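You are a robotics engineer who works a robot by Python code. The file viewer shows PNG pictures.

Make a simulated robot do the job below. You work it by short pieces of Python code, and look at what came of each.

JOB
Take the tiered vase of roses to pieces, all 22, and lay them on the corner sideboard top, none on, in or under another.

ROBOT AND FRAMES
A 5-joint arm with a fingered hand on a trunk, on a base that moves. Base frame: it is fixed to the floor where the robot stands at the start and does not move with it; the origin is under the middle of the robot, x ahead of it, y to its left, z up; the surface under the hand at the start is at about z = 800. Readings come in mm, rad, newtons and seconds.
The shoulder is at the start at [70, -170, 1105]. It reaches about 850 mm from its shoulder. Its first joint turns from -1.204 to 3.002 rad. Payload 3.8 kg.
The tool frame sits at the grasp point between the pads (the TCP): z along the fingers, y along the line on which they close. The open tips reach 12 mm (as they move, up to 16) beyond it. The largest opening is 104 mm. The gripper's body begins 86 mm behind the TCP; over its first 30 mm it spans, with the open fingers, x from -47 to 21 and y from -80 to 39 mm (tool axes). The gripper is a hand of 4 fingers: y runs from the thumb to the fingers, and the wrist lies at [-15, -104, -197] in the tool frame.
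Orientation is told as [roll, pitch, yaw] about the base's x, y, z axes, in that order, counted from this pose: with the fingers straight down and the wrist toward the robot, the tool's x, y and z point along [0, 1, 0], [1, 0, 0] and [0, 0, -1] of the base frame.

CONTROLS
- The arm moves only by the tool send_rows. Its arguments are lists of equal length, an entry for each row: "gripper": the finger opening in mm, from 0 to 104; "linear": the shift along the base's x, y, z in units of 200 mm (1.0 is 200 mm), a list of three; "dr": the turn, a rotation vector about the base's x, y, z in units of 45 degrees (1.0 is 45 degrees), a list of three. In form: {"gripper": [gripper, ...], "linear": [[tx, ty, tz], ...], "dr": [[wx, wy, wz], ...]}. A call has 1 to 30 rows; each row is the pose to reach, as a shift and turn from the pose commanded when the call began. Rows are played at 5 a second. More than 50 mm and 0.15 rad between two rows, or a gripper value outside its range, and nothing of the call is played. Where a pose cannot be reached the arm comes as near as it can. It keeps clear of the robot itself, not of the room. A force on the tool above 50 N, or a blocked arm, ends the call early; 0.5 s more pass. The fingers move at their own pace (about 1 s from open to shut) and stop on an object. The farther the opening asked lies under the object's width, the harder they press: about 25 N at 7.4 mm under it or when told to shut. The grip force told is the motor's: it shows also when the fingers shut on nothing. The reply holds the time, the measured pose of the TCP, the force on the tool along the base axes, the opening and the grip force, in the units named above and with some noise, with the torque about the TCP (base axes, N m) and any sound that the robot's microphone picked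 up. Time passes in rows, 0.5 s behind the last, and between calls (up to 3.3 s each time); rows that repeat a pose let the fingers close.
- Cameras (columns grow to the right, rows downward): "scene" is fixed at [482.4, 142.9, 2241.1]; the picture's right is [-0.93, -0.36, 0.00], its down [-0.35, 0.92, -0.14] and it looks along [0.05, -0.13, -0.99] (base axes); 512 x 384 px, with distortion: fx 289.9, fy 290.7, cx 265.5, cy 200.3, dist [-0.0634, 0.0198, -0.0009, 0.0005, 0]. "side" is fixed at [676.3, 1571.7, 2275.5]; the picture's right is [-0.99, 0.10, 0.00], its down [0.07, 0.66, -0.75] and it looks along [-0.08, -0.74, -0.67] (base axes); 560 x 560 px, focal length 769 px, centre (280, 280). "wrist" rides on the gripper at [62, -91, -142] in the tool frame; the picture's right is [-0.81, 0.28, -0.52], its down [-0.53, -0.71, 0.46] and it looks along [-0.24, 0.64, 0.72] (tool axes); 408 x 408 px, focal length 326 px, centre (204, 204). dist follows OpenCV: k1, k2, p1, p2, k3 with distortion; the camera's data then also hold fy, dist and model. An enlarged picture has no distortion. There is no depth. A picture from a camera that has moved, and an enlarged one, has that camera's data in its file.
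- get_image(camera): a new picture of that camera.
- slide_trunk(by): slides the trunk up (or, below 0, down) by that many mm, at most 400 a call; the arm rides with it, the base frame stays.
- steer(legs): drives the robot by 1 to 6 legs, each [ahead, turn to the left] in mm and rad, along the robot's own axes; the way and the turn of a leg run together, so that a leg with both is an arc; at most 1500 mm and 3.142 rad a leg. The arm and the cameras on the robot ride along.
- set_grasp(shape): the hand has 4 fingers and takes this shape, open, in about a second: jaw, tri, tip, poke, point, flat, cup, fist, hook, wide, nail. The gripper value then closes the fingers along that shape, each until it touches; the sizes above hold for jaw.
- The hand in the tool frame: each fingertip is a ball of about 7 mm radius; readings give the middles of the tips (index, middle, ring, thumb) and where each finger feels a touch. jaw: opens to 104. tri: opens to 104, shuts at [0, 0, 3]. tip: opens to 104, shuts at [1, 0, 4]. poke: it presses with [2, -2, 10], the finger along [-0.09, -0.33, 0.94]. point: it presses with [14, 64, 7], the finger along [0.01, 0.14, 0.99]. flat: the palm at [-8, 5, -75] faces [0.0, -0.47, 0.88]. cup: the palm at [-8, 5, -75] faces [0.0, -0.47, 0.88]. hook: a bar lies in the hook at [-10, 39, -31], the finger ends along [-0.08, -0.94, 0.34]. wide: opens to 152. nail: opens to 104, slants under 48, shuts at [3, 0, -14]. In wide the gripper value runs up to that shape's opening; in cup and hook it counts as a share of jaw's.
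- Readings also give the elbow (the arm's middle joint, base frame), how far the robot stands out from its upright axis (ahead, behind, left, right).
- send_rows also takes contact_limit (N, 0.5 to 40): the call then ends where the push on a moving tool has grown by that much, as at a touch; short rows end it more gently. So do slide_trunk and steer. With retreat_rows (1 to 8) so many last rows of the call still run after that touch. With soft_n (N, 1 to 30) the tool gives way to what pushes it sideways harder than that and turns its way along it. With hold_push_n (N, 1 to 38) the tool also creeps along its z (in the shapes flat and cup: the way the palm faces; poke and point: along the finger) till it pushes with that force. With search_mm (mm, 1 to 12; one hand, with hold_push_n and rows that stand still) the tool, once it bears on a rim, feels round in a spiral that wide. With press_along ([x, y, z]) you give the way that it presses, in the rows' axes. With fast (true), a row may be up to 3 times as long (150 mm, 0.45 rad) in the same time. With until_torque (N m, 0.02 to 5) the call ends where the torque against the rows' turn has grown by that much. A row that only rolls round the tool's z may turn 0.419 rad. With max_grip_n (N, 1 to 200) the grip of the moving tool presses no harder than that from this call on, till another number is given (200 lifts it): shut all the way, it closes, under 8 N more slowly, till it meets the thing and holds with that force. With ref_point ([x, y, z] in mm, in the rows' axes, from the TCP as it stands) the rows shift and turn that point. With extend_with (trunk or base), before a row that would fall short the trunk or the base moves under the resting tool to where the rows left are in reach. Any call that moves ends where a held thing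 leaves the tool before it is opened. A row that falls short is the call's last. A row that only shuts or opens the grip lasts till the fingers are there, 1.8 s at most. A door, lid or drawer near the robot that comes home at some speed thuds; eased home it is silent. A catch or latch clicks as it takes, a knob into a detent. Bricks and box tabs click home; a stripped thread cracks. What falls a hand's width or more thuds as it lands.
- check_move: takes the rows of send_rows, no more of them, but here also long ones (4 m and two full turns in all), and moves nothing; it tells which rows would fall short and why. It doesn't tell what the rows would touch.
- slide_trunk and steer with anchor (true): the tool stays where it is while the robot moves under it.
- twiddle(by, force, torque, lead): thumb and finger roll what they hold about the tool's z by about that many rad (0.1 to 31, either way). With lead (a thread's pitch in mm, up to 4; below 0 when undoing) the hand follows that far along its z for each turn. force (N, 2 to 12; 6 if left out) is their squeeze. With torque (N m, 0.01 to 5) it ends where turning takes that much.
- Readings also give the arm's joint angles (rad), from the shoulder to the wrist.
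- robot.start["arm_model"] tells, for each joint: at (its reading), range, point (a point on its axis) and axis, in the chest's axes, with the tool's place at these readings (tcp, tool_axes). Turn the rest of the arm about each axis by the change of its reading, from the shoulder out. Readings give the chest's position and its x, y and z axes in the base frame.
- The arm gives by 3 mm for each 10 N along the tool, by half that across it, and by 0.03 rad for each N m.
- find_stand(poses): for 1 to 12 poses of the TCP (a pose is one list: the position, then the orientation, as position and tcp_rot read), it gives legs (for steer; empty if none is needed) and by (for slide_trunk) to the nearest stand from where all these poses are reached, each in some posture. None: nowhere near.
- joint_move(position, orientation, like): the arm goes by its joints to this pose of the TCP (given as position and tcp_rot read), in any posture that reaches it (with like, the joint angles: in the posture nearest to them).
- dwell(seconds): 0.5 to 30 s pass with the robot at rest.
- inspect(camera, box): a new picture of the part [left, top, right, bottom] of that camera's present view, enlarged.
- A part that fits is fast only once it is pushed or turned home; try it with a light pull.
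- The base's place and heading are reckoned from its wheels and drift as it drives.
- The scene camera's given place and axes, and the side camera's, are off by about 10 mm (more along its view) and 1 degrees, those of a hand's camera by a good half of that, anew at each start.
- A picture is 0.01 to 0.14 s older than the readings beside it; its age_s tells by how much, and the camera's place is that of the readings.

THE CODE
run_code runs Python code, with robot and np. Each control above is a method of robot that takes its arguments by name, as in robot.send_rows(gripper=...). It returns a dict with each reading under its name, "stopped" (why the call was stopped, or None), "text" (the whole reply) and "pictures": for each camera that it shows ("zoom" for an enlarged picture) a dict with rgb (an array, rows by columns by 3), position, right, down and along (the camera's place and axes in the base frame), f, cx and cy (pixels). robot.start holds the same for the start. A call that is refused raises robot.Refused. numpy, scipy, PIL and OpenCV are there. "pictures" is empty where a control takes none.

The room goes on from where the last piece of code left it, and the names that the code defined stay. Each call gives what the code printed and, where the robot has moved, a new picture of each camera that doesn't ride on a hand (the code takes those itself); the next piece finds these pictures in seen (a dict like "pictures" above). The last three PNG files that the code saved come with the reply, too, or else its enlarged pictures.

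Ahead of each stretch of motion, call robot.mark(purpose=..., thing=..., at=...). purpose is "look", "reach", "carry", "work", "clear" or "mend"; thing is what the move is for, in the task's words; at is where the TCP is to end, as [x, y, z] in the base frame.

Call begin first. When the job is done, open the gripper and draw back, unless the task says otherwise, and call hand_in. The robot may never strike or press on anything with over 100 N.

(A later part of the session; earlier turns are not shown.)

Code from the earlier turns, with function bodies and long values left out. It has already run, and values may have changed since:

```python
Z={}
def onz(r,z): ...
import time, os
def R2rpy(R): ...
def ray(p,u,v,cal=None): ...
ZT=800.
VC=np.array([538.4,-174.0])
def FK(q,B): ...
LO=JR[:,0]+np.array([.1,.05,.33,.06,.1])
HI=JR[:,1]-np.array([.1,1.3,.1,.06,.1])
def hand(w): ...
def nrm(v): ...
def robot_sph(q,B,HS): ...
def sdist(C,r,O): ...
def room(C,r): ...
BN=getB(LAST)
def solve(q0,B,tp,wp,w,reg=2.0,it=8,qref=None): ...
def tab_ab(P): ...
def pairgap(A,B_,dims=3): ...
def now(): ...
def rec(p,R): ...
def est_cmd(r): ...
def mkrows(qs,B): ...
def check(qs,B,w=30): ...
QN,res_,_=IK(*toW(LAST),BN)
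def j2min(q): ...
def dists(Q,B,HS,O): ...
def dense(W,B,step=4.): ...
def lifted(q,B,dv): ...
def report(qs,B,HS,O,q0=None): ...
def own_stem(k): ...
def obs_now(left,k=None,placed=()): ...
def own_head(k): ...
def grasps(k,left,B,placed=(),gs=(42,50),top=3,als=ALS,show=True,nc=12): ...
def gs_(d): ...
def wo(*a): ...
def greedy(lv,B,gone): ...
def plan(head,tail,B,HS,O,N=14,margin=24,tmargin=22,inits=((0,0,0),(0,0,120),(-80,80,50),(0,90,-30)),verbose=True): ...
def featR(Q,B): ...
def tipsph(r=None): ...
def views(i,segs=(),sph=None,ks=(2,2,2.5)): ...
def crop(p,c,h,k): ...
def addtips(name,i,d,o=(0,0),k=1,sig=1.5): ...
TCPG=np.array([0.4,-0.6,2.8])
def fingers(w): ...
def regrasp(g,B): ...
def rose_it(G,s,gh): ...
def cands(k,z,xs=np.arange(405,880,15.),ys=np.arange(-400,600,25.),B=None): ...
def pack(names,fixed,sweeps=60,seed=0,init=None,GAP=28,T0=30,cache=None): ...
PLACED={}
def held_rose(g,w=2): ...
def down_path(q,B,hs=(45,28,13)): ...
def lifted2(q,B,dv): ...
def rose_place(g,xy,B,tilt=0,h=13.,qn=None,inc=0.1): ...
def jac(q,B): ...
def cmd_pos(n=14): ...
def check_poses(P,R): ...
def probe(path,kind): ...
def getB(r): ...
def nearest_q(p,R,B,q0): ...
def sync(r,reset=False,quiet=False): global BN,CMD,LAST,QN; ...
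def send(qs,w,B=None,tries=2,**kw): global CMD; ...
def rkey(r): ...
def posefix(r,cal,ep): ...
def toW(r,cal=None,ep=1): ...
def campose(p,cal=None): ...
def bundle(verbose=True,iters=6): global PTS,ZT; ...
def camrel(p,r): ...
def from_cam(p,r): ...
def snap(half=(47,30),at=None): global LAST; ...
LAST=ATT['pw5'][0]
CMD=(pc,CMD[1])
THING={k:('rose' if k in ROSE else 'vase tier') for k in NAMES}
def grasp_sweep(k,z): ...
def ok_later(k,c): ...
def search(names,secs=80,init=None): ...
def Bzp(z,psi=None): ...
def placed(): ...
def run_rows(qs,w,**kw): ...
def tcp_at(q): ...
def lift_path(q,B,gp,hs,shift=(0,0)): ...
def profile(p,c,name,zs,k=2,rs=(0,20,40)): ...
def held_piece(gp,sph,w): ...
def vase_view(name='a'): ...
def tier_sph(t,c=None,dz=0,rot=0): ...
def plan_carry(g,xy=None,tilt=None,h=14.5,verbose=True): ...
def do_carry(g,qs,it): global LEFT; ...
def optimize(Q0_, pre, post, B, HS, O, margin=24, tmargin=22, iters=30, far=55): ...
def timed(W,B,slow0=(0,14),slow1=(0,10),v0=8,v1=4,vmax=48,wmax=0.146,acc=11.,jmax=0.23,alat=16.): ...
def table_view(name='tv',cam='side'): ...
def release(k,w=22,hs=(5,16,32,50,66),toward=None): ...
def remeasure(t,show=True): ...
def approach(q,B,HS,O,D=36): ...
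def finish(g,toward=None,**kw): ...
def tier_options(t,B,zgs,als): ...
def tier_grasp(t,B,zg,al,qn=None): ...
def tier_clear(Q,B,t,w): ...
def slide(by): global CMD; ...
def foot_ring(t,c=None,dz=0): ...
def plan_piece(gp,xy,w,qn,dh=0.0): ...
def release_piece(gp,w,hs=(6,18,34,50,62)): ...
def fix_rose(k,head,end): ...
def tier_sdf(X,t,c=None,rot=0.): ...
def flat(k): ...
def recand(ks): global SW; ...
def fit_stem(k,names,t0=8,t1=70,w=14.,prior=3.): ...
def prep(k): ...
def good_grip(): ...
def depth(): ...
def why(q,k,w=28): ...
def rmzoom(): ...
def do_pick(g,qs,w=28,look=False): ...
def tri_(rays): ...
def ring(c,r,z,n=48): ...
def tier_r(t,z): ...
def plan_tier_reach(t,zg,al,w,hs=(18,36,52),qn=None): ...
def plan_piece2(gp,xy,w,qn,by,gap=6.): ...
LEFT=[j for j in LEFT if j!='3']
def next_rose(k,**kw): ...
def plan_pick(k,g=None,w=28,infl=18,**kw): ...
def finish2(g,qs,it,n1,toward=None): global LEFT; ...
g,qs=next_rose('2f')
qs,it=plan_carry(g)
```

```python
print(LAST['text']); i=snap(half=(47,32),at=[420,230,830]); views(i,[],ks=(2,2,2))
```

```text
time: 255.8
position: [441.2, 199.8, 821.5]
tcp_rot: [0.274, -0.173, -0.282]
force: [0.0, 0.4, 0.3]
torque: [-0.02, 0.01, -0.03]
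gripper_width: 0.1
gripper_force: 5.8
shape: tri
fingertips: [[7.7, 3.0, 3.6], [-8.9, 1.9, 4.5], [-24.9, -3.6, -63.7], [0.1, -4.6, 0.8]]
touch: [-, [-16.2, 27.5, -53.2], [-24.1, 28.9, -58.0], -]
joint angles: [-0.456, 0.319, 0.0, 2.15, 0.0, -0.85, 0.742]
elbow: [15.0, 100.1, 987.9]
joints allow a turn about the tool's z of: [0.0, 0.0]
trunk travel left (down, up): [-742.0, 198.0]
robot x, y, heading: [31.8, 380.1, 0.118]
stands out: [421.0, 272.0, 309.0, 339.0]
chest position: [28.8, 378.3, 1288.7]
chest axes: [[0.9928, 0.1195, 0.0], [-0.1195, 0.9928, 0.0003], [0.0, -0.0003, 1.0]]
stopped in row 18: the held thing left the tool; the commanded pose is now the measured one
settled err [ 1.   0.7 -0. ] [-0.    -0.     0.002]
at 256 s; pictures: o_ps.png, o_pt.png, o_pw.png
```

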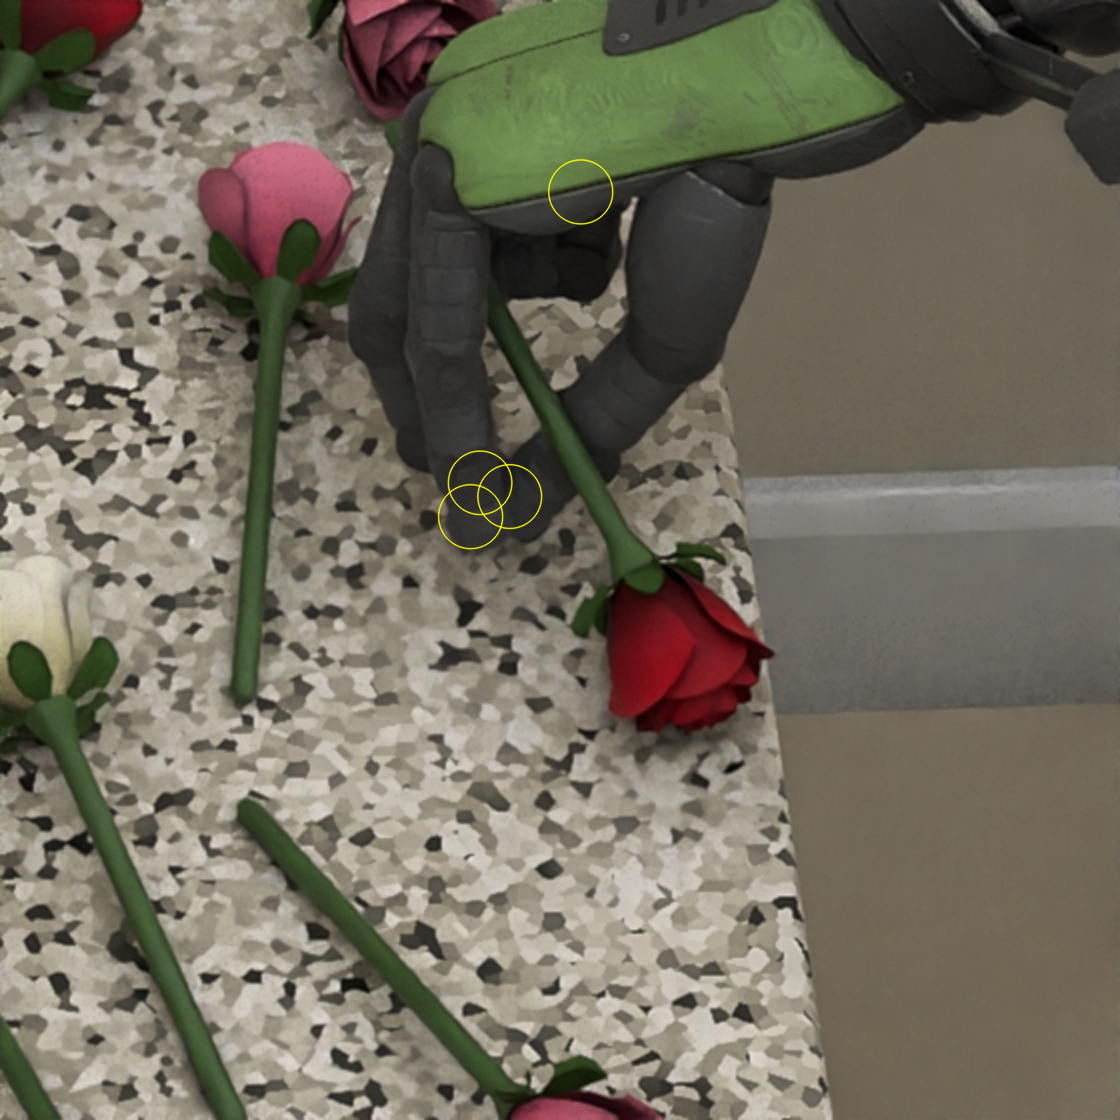

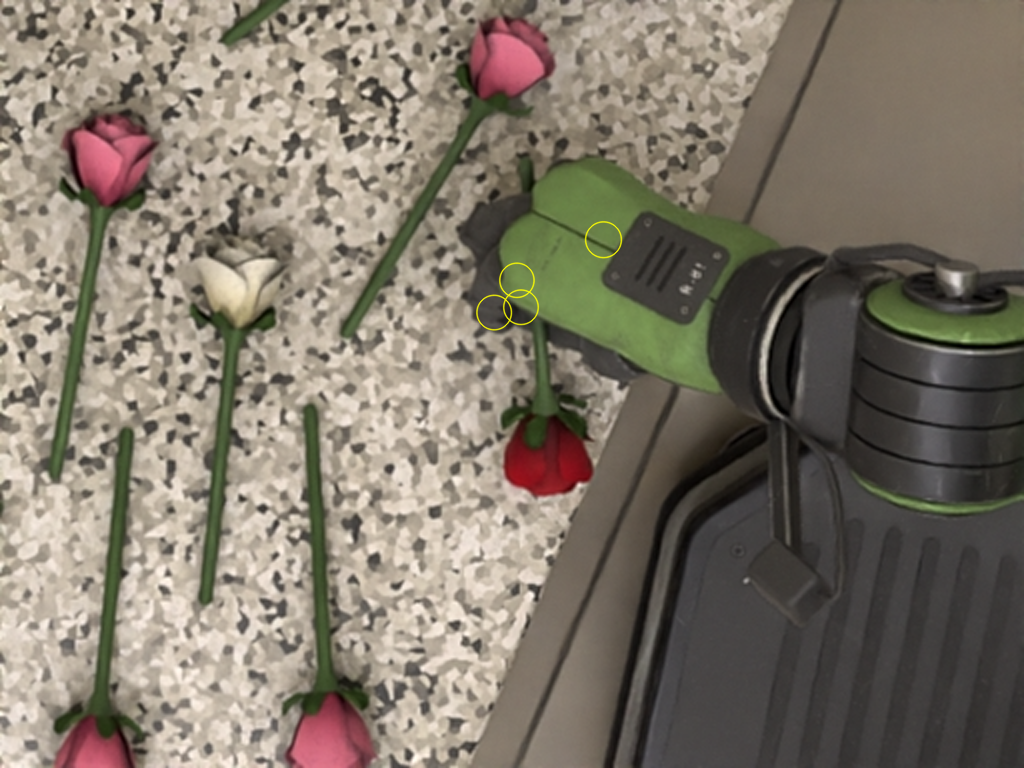

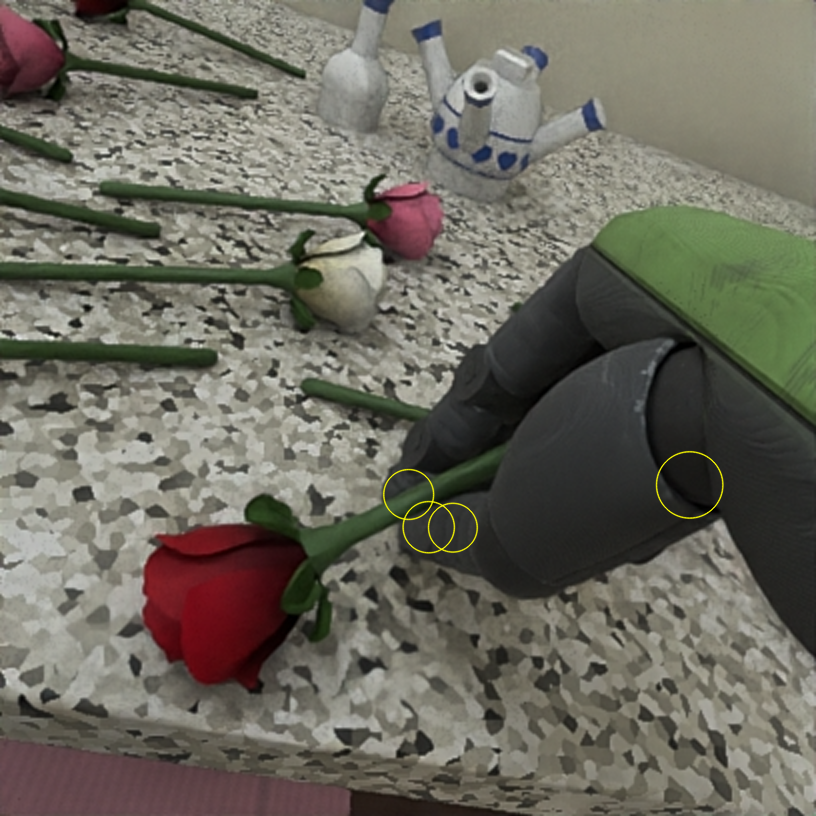

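```python
def tri3(i,ps=None,pt=None,pw=None,k=2):
    rays=[(o,nrm(d)) for n,u in (('ps',ps),('pt',pt),('pw',pw)) if u is not None for o,d in [ray(Z[f'{n}{i}'],u[0]/k,u[1]/k)]]; return tri_(rays)
p,R=toW(LAST); print(p,R.round(2))
for n,a in (('end',dict(ps=(392,126),pt=(526,158))),('calyx',dict(ps=(636,565),pt=(545,410),pw=(312,548))),('head',dict(ps=(682,650),pt=(548,460),pw=(225,598)))):
    x,e=tri3(i,**a); print(n,x.round(1),e,'tool',(R.T@(x-p)).round(1),'edge dist',round(x[0]-np.interp(x[1],[-472,652],[338,405]),1))
# edge check
for u in ((742,470),(778,715),(828,1110)): print(onz(ray(Z[f'ps{i}'],u[0]/2,u[1]/2),ZT).round(1))
for u in ((790,0),(640,380),(475,760)): print(onz(ray(Z[f'pt{i}'],u[0]/2,u[1]/2),ZT).round(1))
z=robot.inspect(camera='wrist',box=[50,200,290,400])
```

```text
[432.783 198.155 821.605] [[ 0.22  0.95  0.23]
 [ 0.94 -0.27  0.21]
 [ 0.27  0.17 -0.95]]
end [448.3 142.7 880.5] [np.float64(0.2), np.float64(0.2)] tool [-33.   39.8 -64.1] edge dist 73.7
calyx [406.6 233.9 832.7] [np.float64(0.6), np.float64(0.4), np.float64(0.8)] tool [ 30.9 -32.5  -8.9] edge dist 26.6
head [398.3 251.2 822.5] [np.float64(0.6), np.float64(1.7), np.float64(1.6)] tool [ 42.5 -46.8   2.5] edge dist 17.1
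[372.5 178.  799.6]
[376.9 251.6 799.6]
[385.1 362.1 799.6]
[365.7  43.6 799.6]
[372.  211.4 799.6]
[383.9 376.6 799.6]
at 256 s; pictures: 536_zoom.png
```

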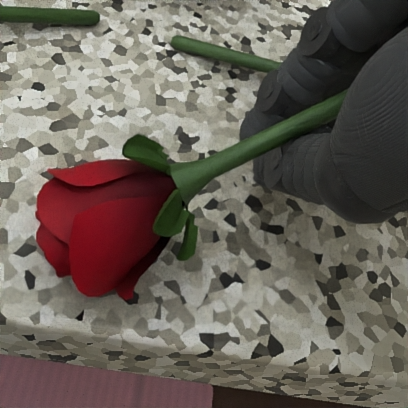

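```python
hd=tri3(i,ps=(682,650),pt=(548,460),pw=(225,598))[0]; en=tri3(i,ps=(392,126),pt=(526,158))[0]; cx=tri3(i,ps=(636,565),pt=(545,410),pw=(312,548))[0]
hd=cx+nrm(cx-en)*21; print(hd)
p,R=FK(QN,BN)[:2]; th,te=R.T@(hd-p),R.T@(en-p); print(th,te,np.linalg.norm(hd-en))
print('3a',PLACED['3a'][[0,-1]].round(),'3e',PLACED['3e'][[0,-1]].round(),'4d',PLACED['4d'][[0,-1]].round())
Oo=obs_now(LEFT,None,[v for j,v in PLACED.items() if j!='2f'])
for hx,hy,az in ((425,255,100),(428,255,95),(430,255,90),(432,255,85),(425,262,95),(420,262,100)):
  for ez in (880,870):
    H=np.array([hx,hy,hd[2]-0.5]); L_=np.linalg.norm(hd-en); hl=np.sqrt(L_**2-(ez-H[2])**2); a=np.radians(az); E=np.r_[H[:2]-hl*np.array([np.cos(a),np.sin(a)]),ez]
    q,e=solve(QN,BN,[th,te],[H,E],[1,1],reg=0.5); p1,R1=FK(q,BN)[:2]
    it=rose_it(np.r_[H[:2],ZT+18],np.array([np.cos(a),np.sin(a),0.1]),0)
    print(hx,hy,az,ez,'e',e.round(1),'tcp',p1.round(),'down in tool',(-R1[2]).round(2),'q',q.round(2),'tbl',[room(*robot_sph(q[None],BN,hand(w_)))[0].min().round() for w_ in (0,50)],'obs',[sdist(*robot_sph(q[None],BN,hand(w_)),Oo).min().round() for w_ in (0,50)],'gap',round(min(pairgap(it,f_,2) for j,f_ in PLACED.items() if j!='2f')))
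```

```text
[398.758 251.161 823.64 ]
[ 43.676 -45.462   1.856] [-32.148  40.63  -63.65 ] 132.10808044444587
3a [[468. 103. 818.  21.]
 [490. 231. 803.   4.]] 3e [[441. 390. 818.  21.]
 [493. 270. 803.   4.]] 4d [[429.  48. 818.  21.]
 [480. -72. 803.   4.]]
425 255 100 880 e [0. 0.] tcp [463. 208. 841.] down in tool [-0.46 -0.83  0.31] q [-0.37  0.29  1.41  0.81  0.78] tbl [np.float64(13.0), np.float64(7.0)] obs [np.float64(26.0), np.float64(29.0)] gap 2
425 255 100 870 e [62.5 44.3] tcp [404. 218. 846.] down in tool [-0.44 -0.11  0.89] q [-0.55  0.31  2.27 -0.86  0.97] tbl [np.float64(32.0), np.float64(33.0)] obs [np.float64(71.0), np.float64(52.0)] gap 2
428 255 95 880 e [0. 0.] tcp [462. 207. 847.] down in tool [-0.41 -0.9   0.15] q [-0.28  0.26  1.22  1.09  0.74] tbl [np.float64(-1.0), np.float64(-1.0)] obs [np.float64(31.0), np.float64(25.0)] gap 10
428 255 95 870 e [84.  55.8] tcp [386. 221. 852.] down in tool [-0.45 -0.09  0.89] q [-0.61  0.32  2.32 -0.86  0.98] tbl [np.float64(39.0), np.float64(41.0)] obs [np.float64(86.0), np.float64(71.0)] gap 10
430 255 90 880 e [0. 0.] tcp [459. 207. 851.] down in tool [-0.34 -0.94  0.02] q [-0.2   0.23  1.04  1.33  0.69] tbl [np.float64(-9.0), np.float64(-9.0)] obs [np.float64(35.0), np.float64(25.0)] gap 19
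430 255 90 870 e [0. 0.] tcp [459. 206. 849.] down in tool [-0.36 -0.93 -0.09] q [-0.09  0.21  0.83  1.53  0.76] tbl [np.float64(-16.0), np.float64(-16.0)] obs [np.float64(30.0), np.float64(23.0)] gap 19
432 255 85 880 e [0. 0.] tcp [456. 206. 855.] down in tool [-0.27 -0.96 -0.08] q [-0.12  0.21  0.88  1.52  0.64] tbl [np.float64(-11.0), np.float64(-11.0)] obs [np.float64(37.0), np.float64(25.0)] gap 27
432 255 85 870 e [0. 0.] tcp [455. 205. 853.] down in tool [-0.28 -0.94 -0.19] q [0.02 0.19 0.6  1.77 0.7 ] tbl [np.float64(-19.0), np.float64(-19.0)] obs [np.float64(33.0), np.float64(24.0)] gap 27
425 262 95 880 e [0. 0.] tcp [459. 214. 846.] down in tool [-0.41 -0.89  0.17] q [-0.31  0.24  1.26  1.05  0.72] tbl [np.float64(4.0), np.float64(4.0)] obs [np.float64(33.0), np.float64(30.0)] gap 15
425 262 95 870 e [0. 0.] tcp [459. 213. 844.] down in tool [-0.45 -0.89  0.08] q [-0.24  0.23  1.11  1.21  0.79] tbl [np.float64(-6.0), np.float64(-6.0)] obs [np.float64(31.0), np.float64(28.0)] gap 15
420 262 100 880 e [0. 0.] tcp [458. 215. 841.] down in tool [-0.47 -0.82  0.33] q [-0.4   0.27  1.45  0.77  0.76] tbl [np.float64(18.0), np.float64(6.0)] obs [np.float64(29.0), np.float64(35.0)] gap 9
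420 262 100 870 e [65.1 45.6] tcp [394. 222. 845.] down in tool [-0.43 -0.1   0.89] q [-0.58  0.3   2.29 -0.86  0.94] tbl [np.float64(32.0), np.float64(35.0)] obs [np.float64(78.0), np.float64(60.0)] gap 9
at 256 s; pictures: none, as the robot has not moved
```

```python
Q=np.array([lifted2(QN,BN,np.array([30.,4,0.5])*f_) for f_ in (0.1,0.35,0.65,0.9,1)])
for q in Q:
    p1,R1=FK(q,BN)[:2]; print(p1.round(1),(p1+R1@th).round(1),(p1+R1@te).round(1),sdist(*robot_sph(q[None],BN,hand(0)),Oo).min().round(),sdist(*robot_sph(q[None],BN,hand(45)),Oo).min().round())
assert sdist(*robot_sph(Q,BN,hand(0)),Oo).min()>6
robot.mark(purpose='mend',thing=THING['2f'],at=tcp_at(Q[-1]))
r=send(Q,0); i=snap(half=(47,32),at=[440,220,830]); views(i,[],ks=(2,2,2))
```

```text
[434.8 197.9 821.7] [401.8 251.6 823.6] [451.2 143.1 880.6] 29.0 13.0
[442.3 198.9 821.8] [409.5 252.7 823.6] [458.4 144.2 880.8] 23.0 7.0
[451.3 200.1 822. ] [418.7 254.  823.5] [467.1 145.5 881.2] 16.0 3.0
[458.8 201.1 822.1] [426.4 255.1 823.5] [474.4 146.5 881.4] 11.0 3.0
[461.8 201.5 822.1] [429.4 255.6 823.5] [477.3 147.  881.5] 8.0 5.0
t 257.2 stop None err [-1.5  2.1  0.7] [0.001 0.001 0.003] chest z 1 F [-0.1, 0.6, -1.2] w 0.1 gf 8.1 {}
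settled err [-1.5  1.9  1.8] [-0.002  0.001  0.004]
at 257 s; pictures: scene, side, o_ps.png, o_pt.png, o_pw.png
```

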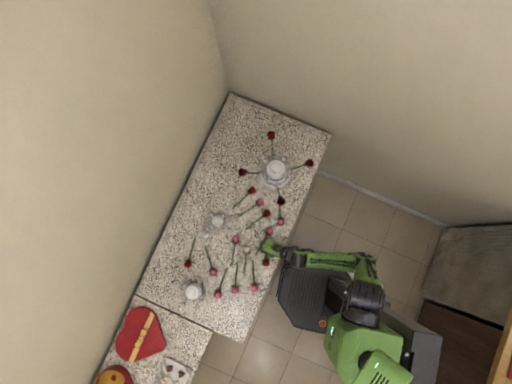

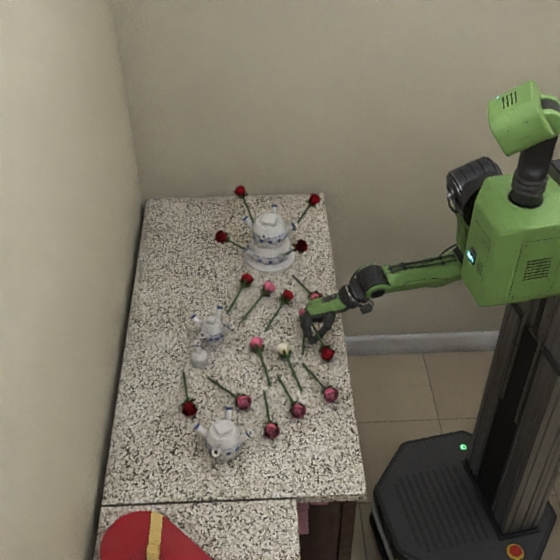

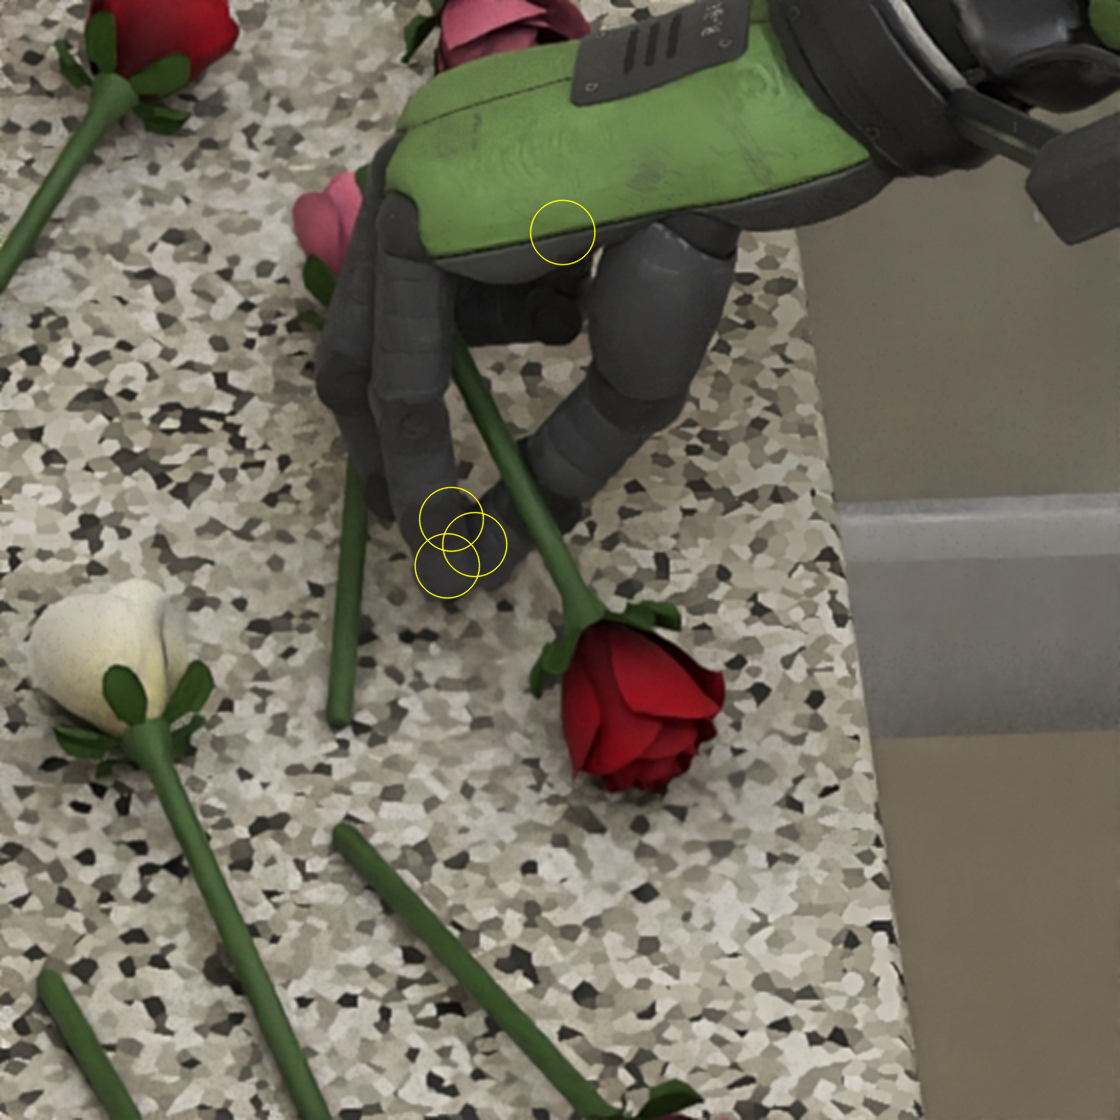

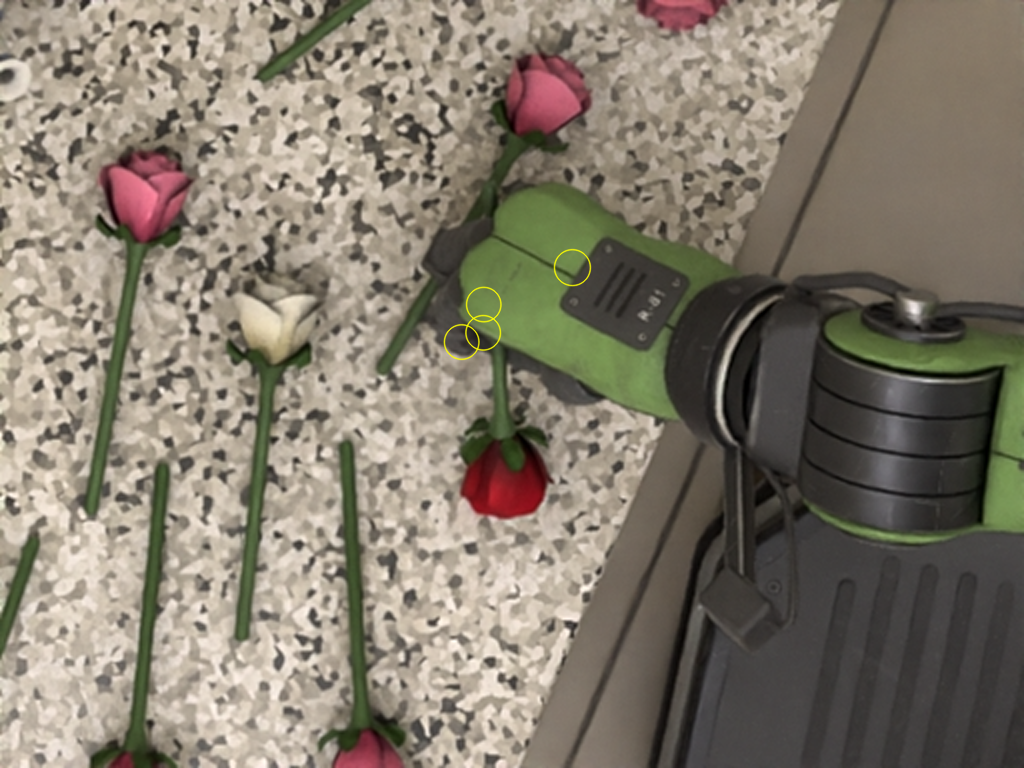

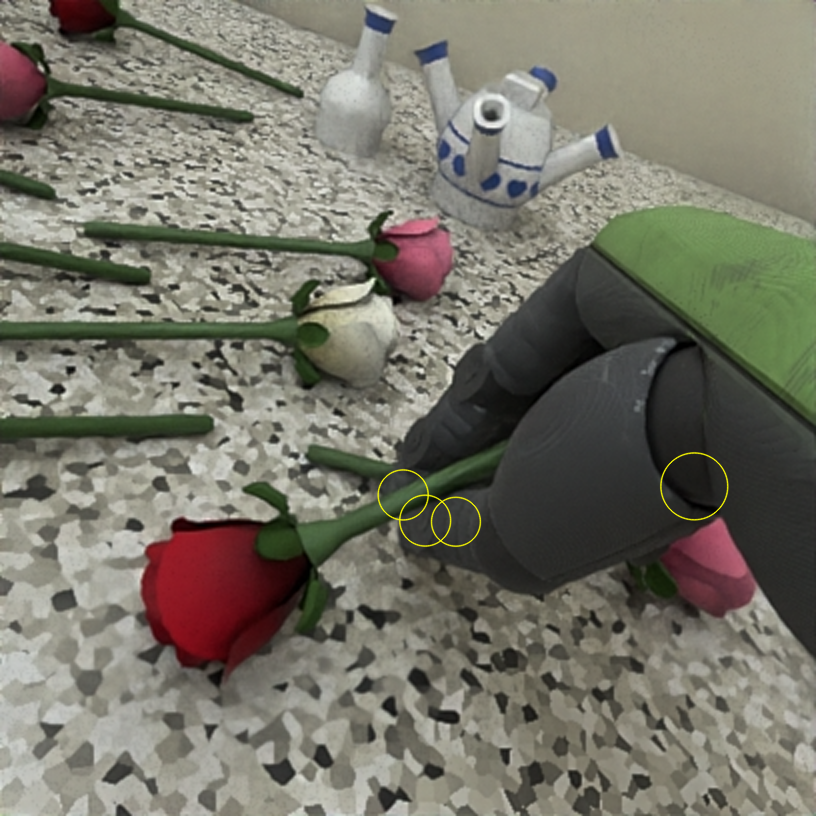

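```python
Q=np.array([lifted2(QN,BN,np.array([-22.,0,-1.5])*f_) for f_ in (0.12,0.4,0.7,0.92,1)])
robot.mark(purpose='mend',thing=THING['2f'],at=tcp_at(Q[-1]))
r=send(Q,0); i=snap(half=(47,32),at=[440,220,830]); views(i,[],ks=(2,2,2))
```

```text
t 258.6 stop None err [-1.3  1.7  0.6] [ 0.001 -0.    -0.001] chest z 1 F [0.4, -0.3, 0.1] w 0.1 gf 7.9 {'touch': [None, [-14.3, 27.6, -51.0], [-25.2, 29.1, -57.3], None]}
settled err [-1.   1.6  1.8] [0.001 0.    0.003]
at 259 s; pictures: scene, side, o_ps.png, o_pt.png, o_pw.png
```

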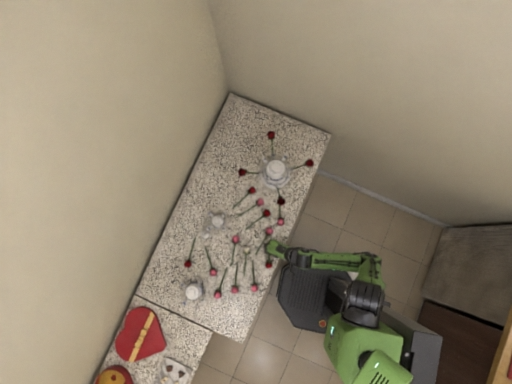

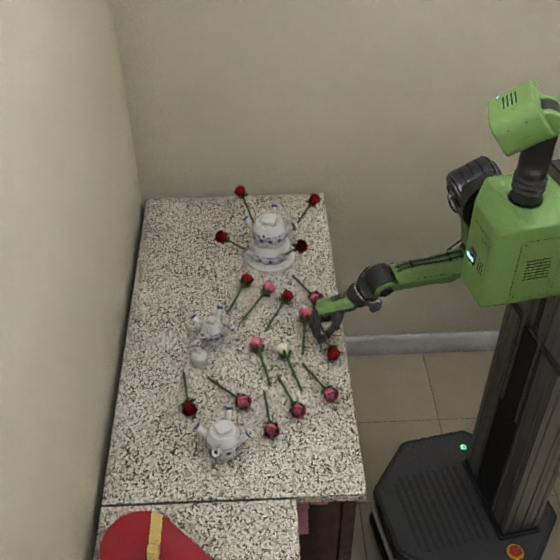

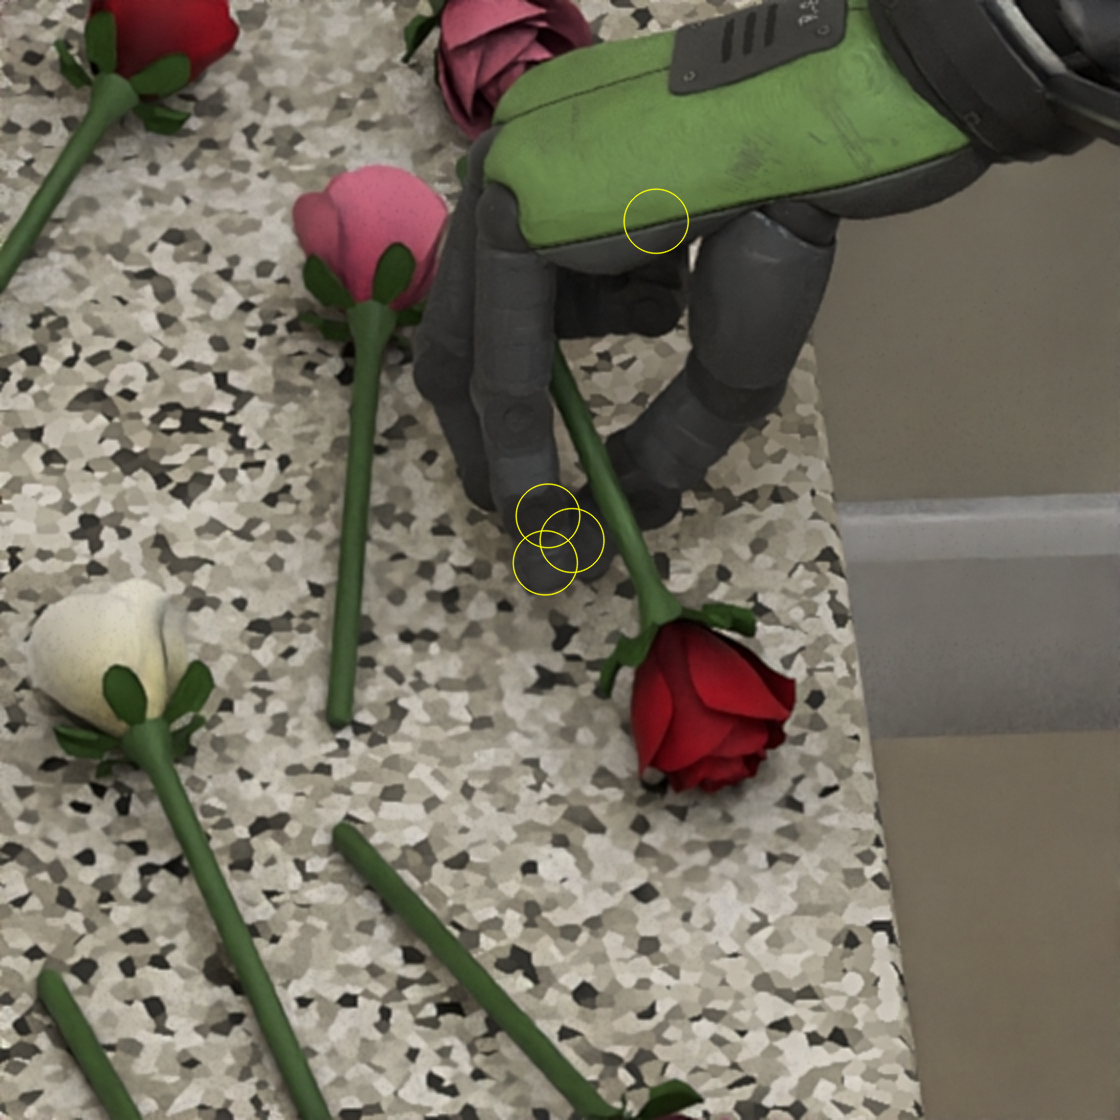

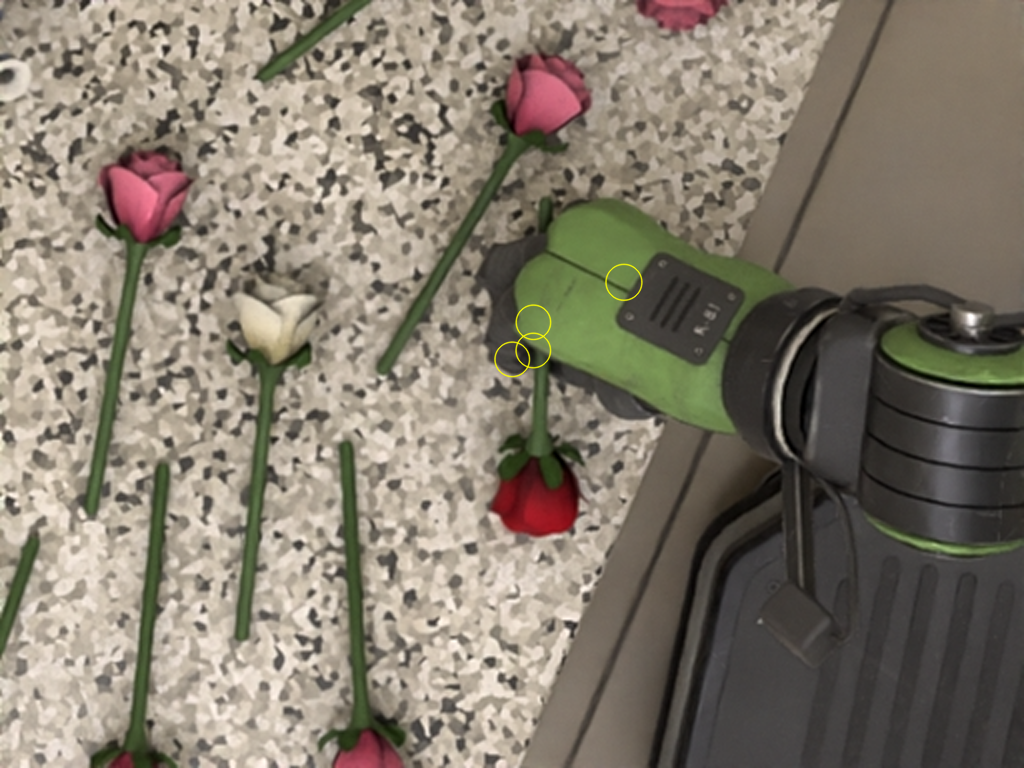

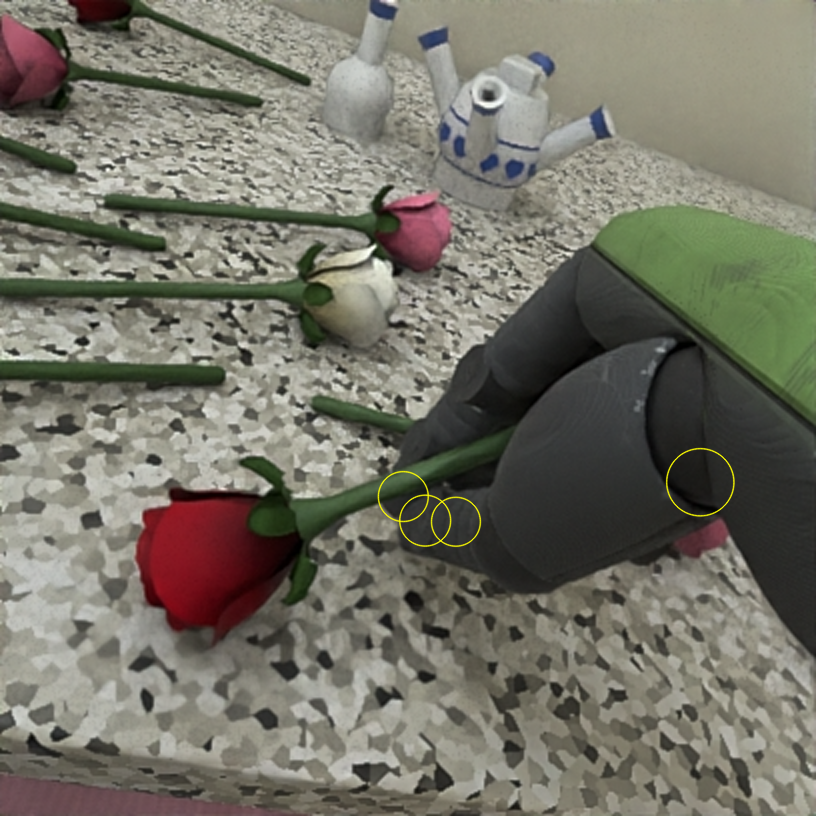

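```python
print(sdist(*robot_sph(QN[None],BN,hand(26)),Oo).min())
robot.mark(purpose='mend',thing=THING['2f'],at=tcp_at(QN))
r=send(np.array([QN]*3),[6,14,26]); i=snap(half=(47,32),at=[440,220,830]); views(i,[],ks=(2,2,2))
```

```text
15.556601670634748
t 260.4 stop None err [-1.4  1.8  0.5] [ 0.001 -0.    -0.001] chest z 1 F [0.2, -0.7, 0.1] w 24.8 gf 0.0 {'mean force': [0.23, -0.17, 0.14]}
settled err [-1.1  1.7  1.8] [0.001 0.001 0.003]
at 260 s; pictures: scene, side, o_ps.png, o_pt.png, o_pw.png
```

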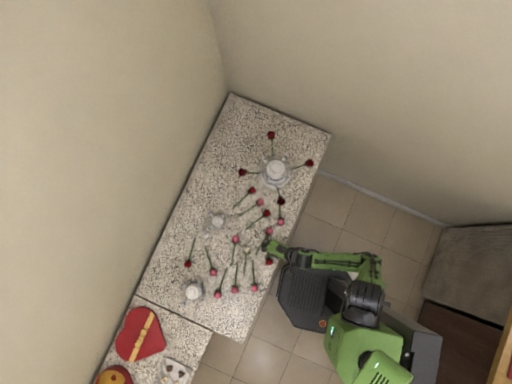

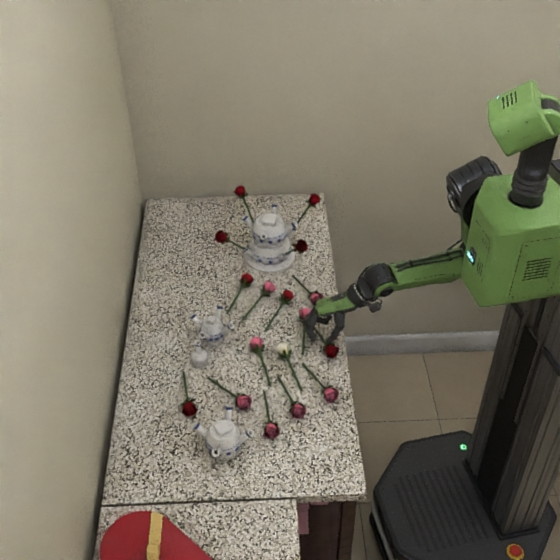

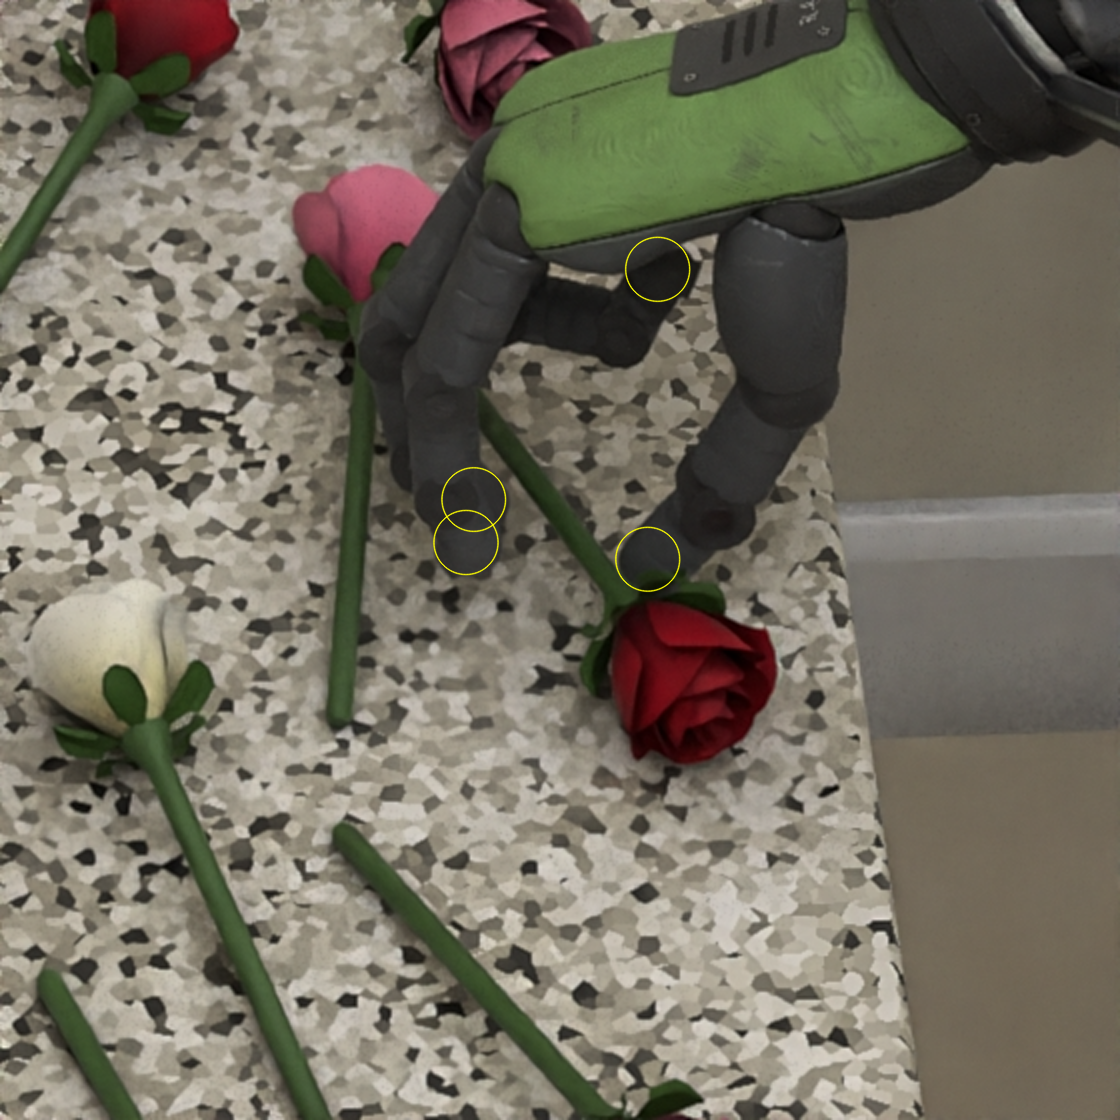

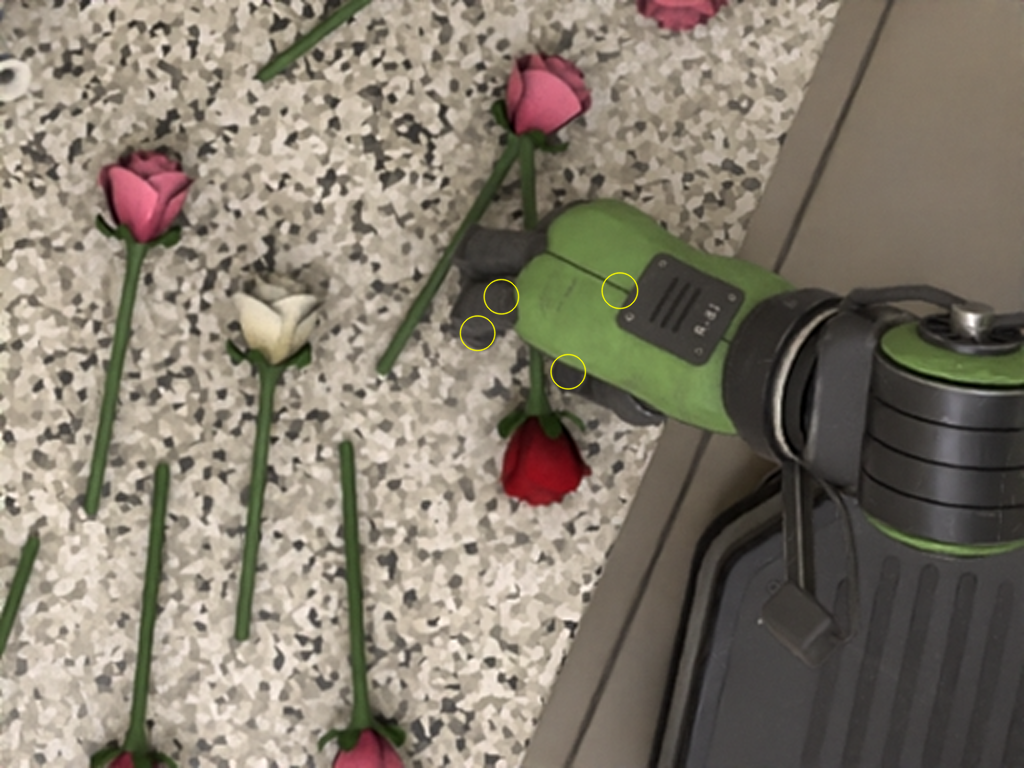

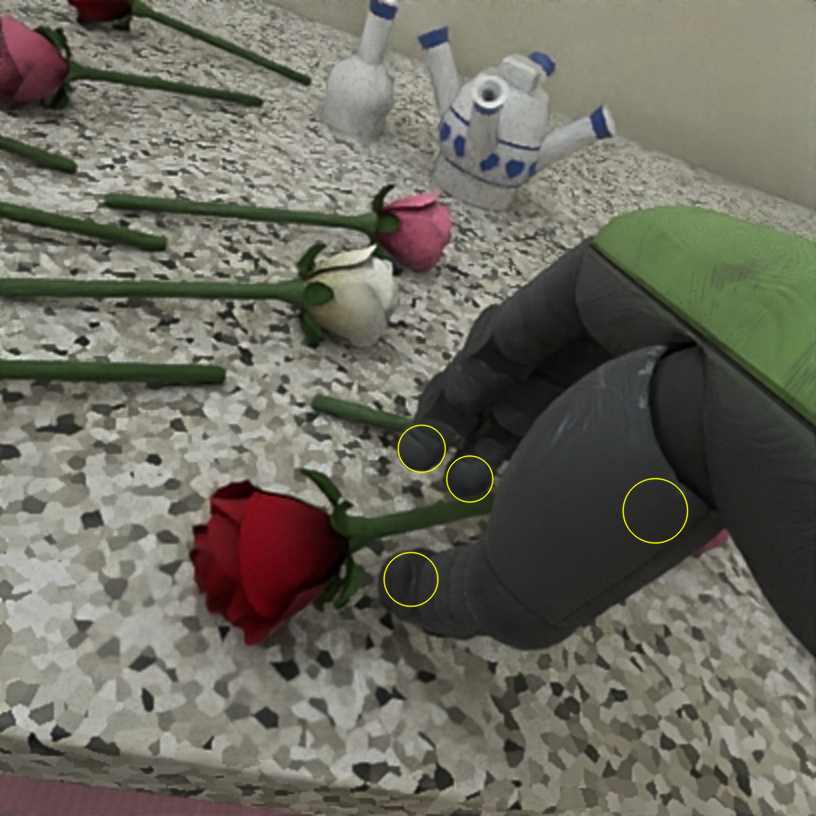

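```python
pc=cmd_pos(12); print(pc, CMD[0], R2rpy(CMD[1]))
cx,e=tri3(i,ps=(622,600),pt=(538,415),pw=(350,532)); hd2,e2=tri3(i,ps=(688,675),pt=(544,462),pw=(268,560)); en=onz(ray(Z[f'pt{i}'],526/2,150/2),ZT+3); print(cx,e,hd2,e2,en,np.linalg.norm(cx-en))
s=nrm(cx-en); print('az',np.degrees(np.arctan2(s[1],s[0])),s)
p,R=toW(LAST); print(p)
for t in (20,30,35,40): print(t,(cx-s*t).round(1),(R.T@(cx-s*t-p)).round(1))
```

```text
(array([448.376, 204.697, 821.36 ]), array([[ 21.77 ,   3.832,   2.045],
       [ 17.873, -12.923,  -2.77 ],
       [-25.267, -33.078,  44.273],
       [-18.28 ,   5.99 ,  -6.219]]), np.float64(0.2764198442362019)) [449.22  203.764 820.499] [ 0.273 -0.174 -0.284]
[427.411 227.741 823.609] [np.float64(1.8), np.float64(1.5), np.float64(0.8)] [417.539 246.04  819.051] [np.float64(0.2), np.float64(0.3), np.float64(0.3)] [467.016 130.433 802.632] 107.13254868530285
az 112.1466004693445 [-0.37   0.908  0.196]
[438.713 203.194 822.402]
20 [434.8 209.6 819.7] [ 4.4 -5.9  3. ]
30 [438.5 200.5 817.7] [-3.8 -0.3  3.8]
35 [440.4 196.  816.8] [-7.9  2.5  4.2]
40 [442.2 191.4 815.8] [-12.1   5.3   4.6]
at 260 s; pictures: scene, side
```

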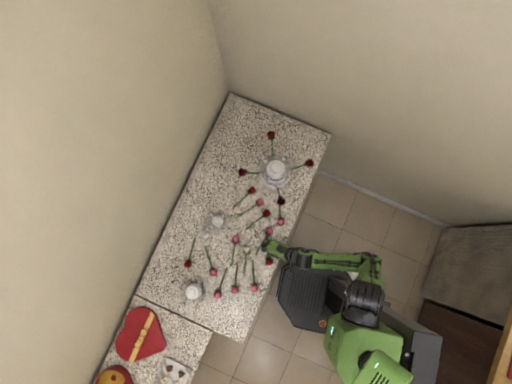

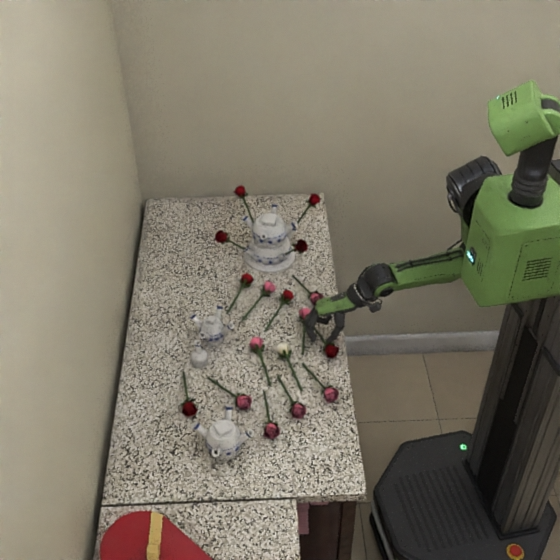

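```python
CMD=(pc[0],CMD[1]); sync(LAST,quiet=True)
s=nrm(hd2-en); G=hd2-s*56; G[2]=ZT+12.8
p,R=FK(QN,BN)[:2]; q1=lifted2(QN,BN,G-(p+R@TCPG)); p1,R1=FK(q1,BN)[:2]
q2=lifted2(q1,BN,np.array([-9.,3,1.2]))
print(G,p1-p,[room(*robot_sph(q1[None],BN,hand(w_)))[0].min().round(1) for w_ in (0,26)],[sdist(*robot_sph(q1[None],BN,hand(w_)),Oo).min().round(1) for w_ in (0,26)],np.degrees(np.arctan2(R1[1,0],R1[0,0])))
assert room(*robot_sph(q1[None],BN,hand(26)))[0].min()>1
robot.mark(purpose='mend',thing=THING['2f'],at=tcp_at(q2))
r=send(np.array([(QN+q1)/2,q1,q1,q1,q1,(q1+q2)/2,q2]),[26,26,16,8,0,0,0],max_grip_n=6); i=snap(half=(47,32),at=[440,200,830]); views(i,[],ks=(2,2,2)); os.remove('o_pw.png')
```

```text
[439.387 194.99  812.432] [ 0.727 -8.285 -6.241] [np.float64(4.0), np.float64(2.2)] [np.float64(21.1), np.float64(12.2)] 76.5767627849613
t 263.8 stop None err [-0.1  0.6 -0.7] [-0.002 -0.004  0.004] chest z 1 F [0.4, -0.6, 0.1] w 0.0 gf 3.6 {}
settled err [ 0.2  0.  -0.4] [-0.001 -0.003  0.006]
at 264 s; pictures: scene, side, o_ps.png, o_pt.png
```

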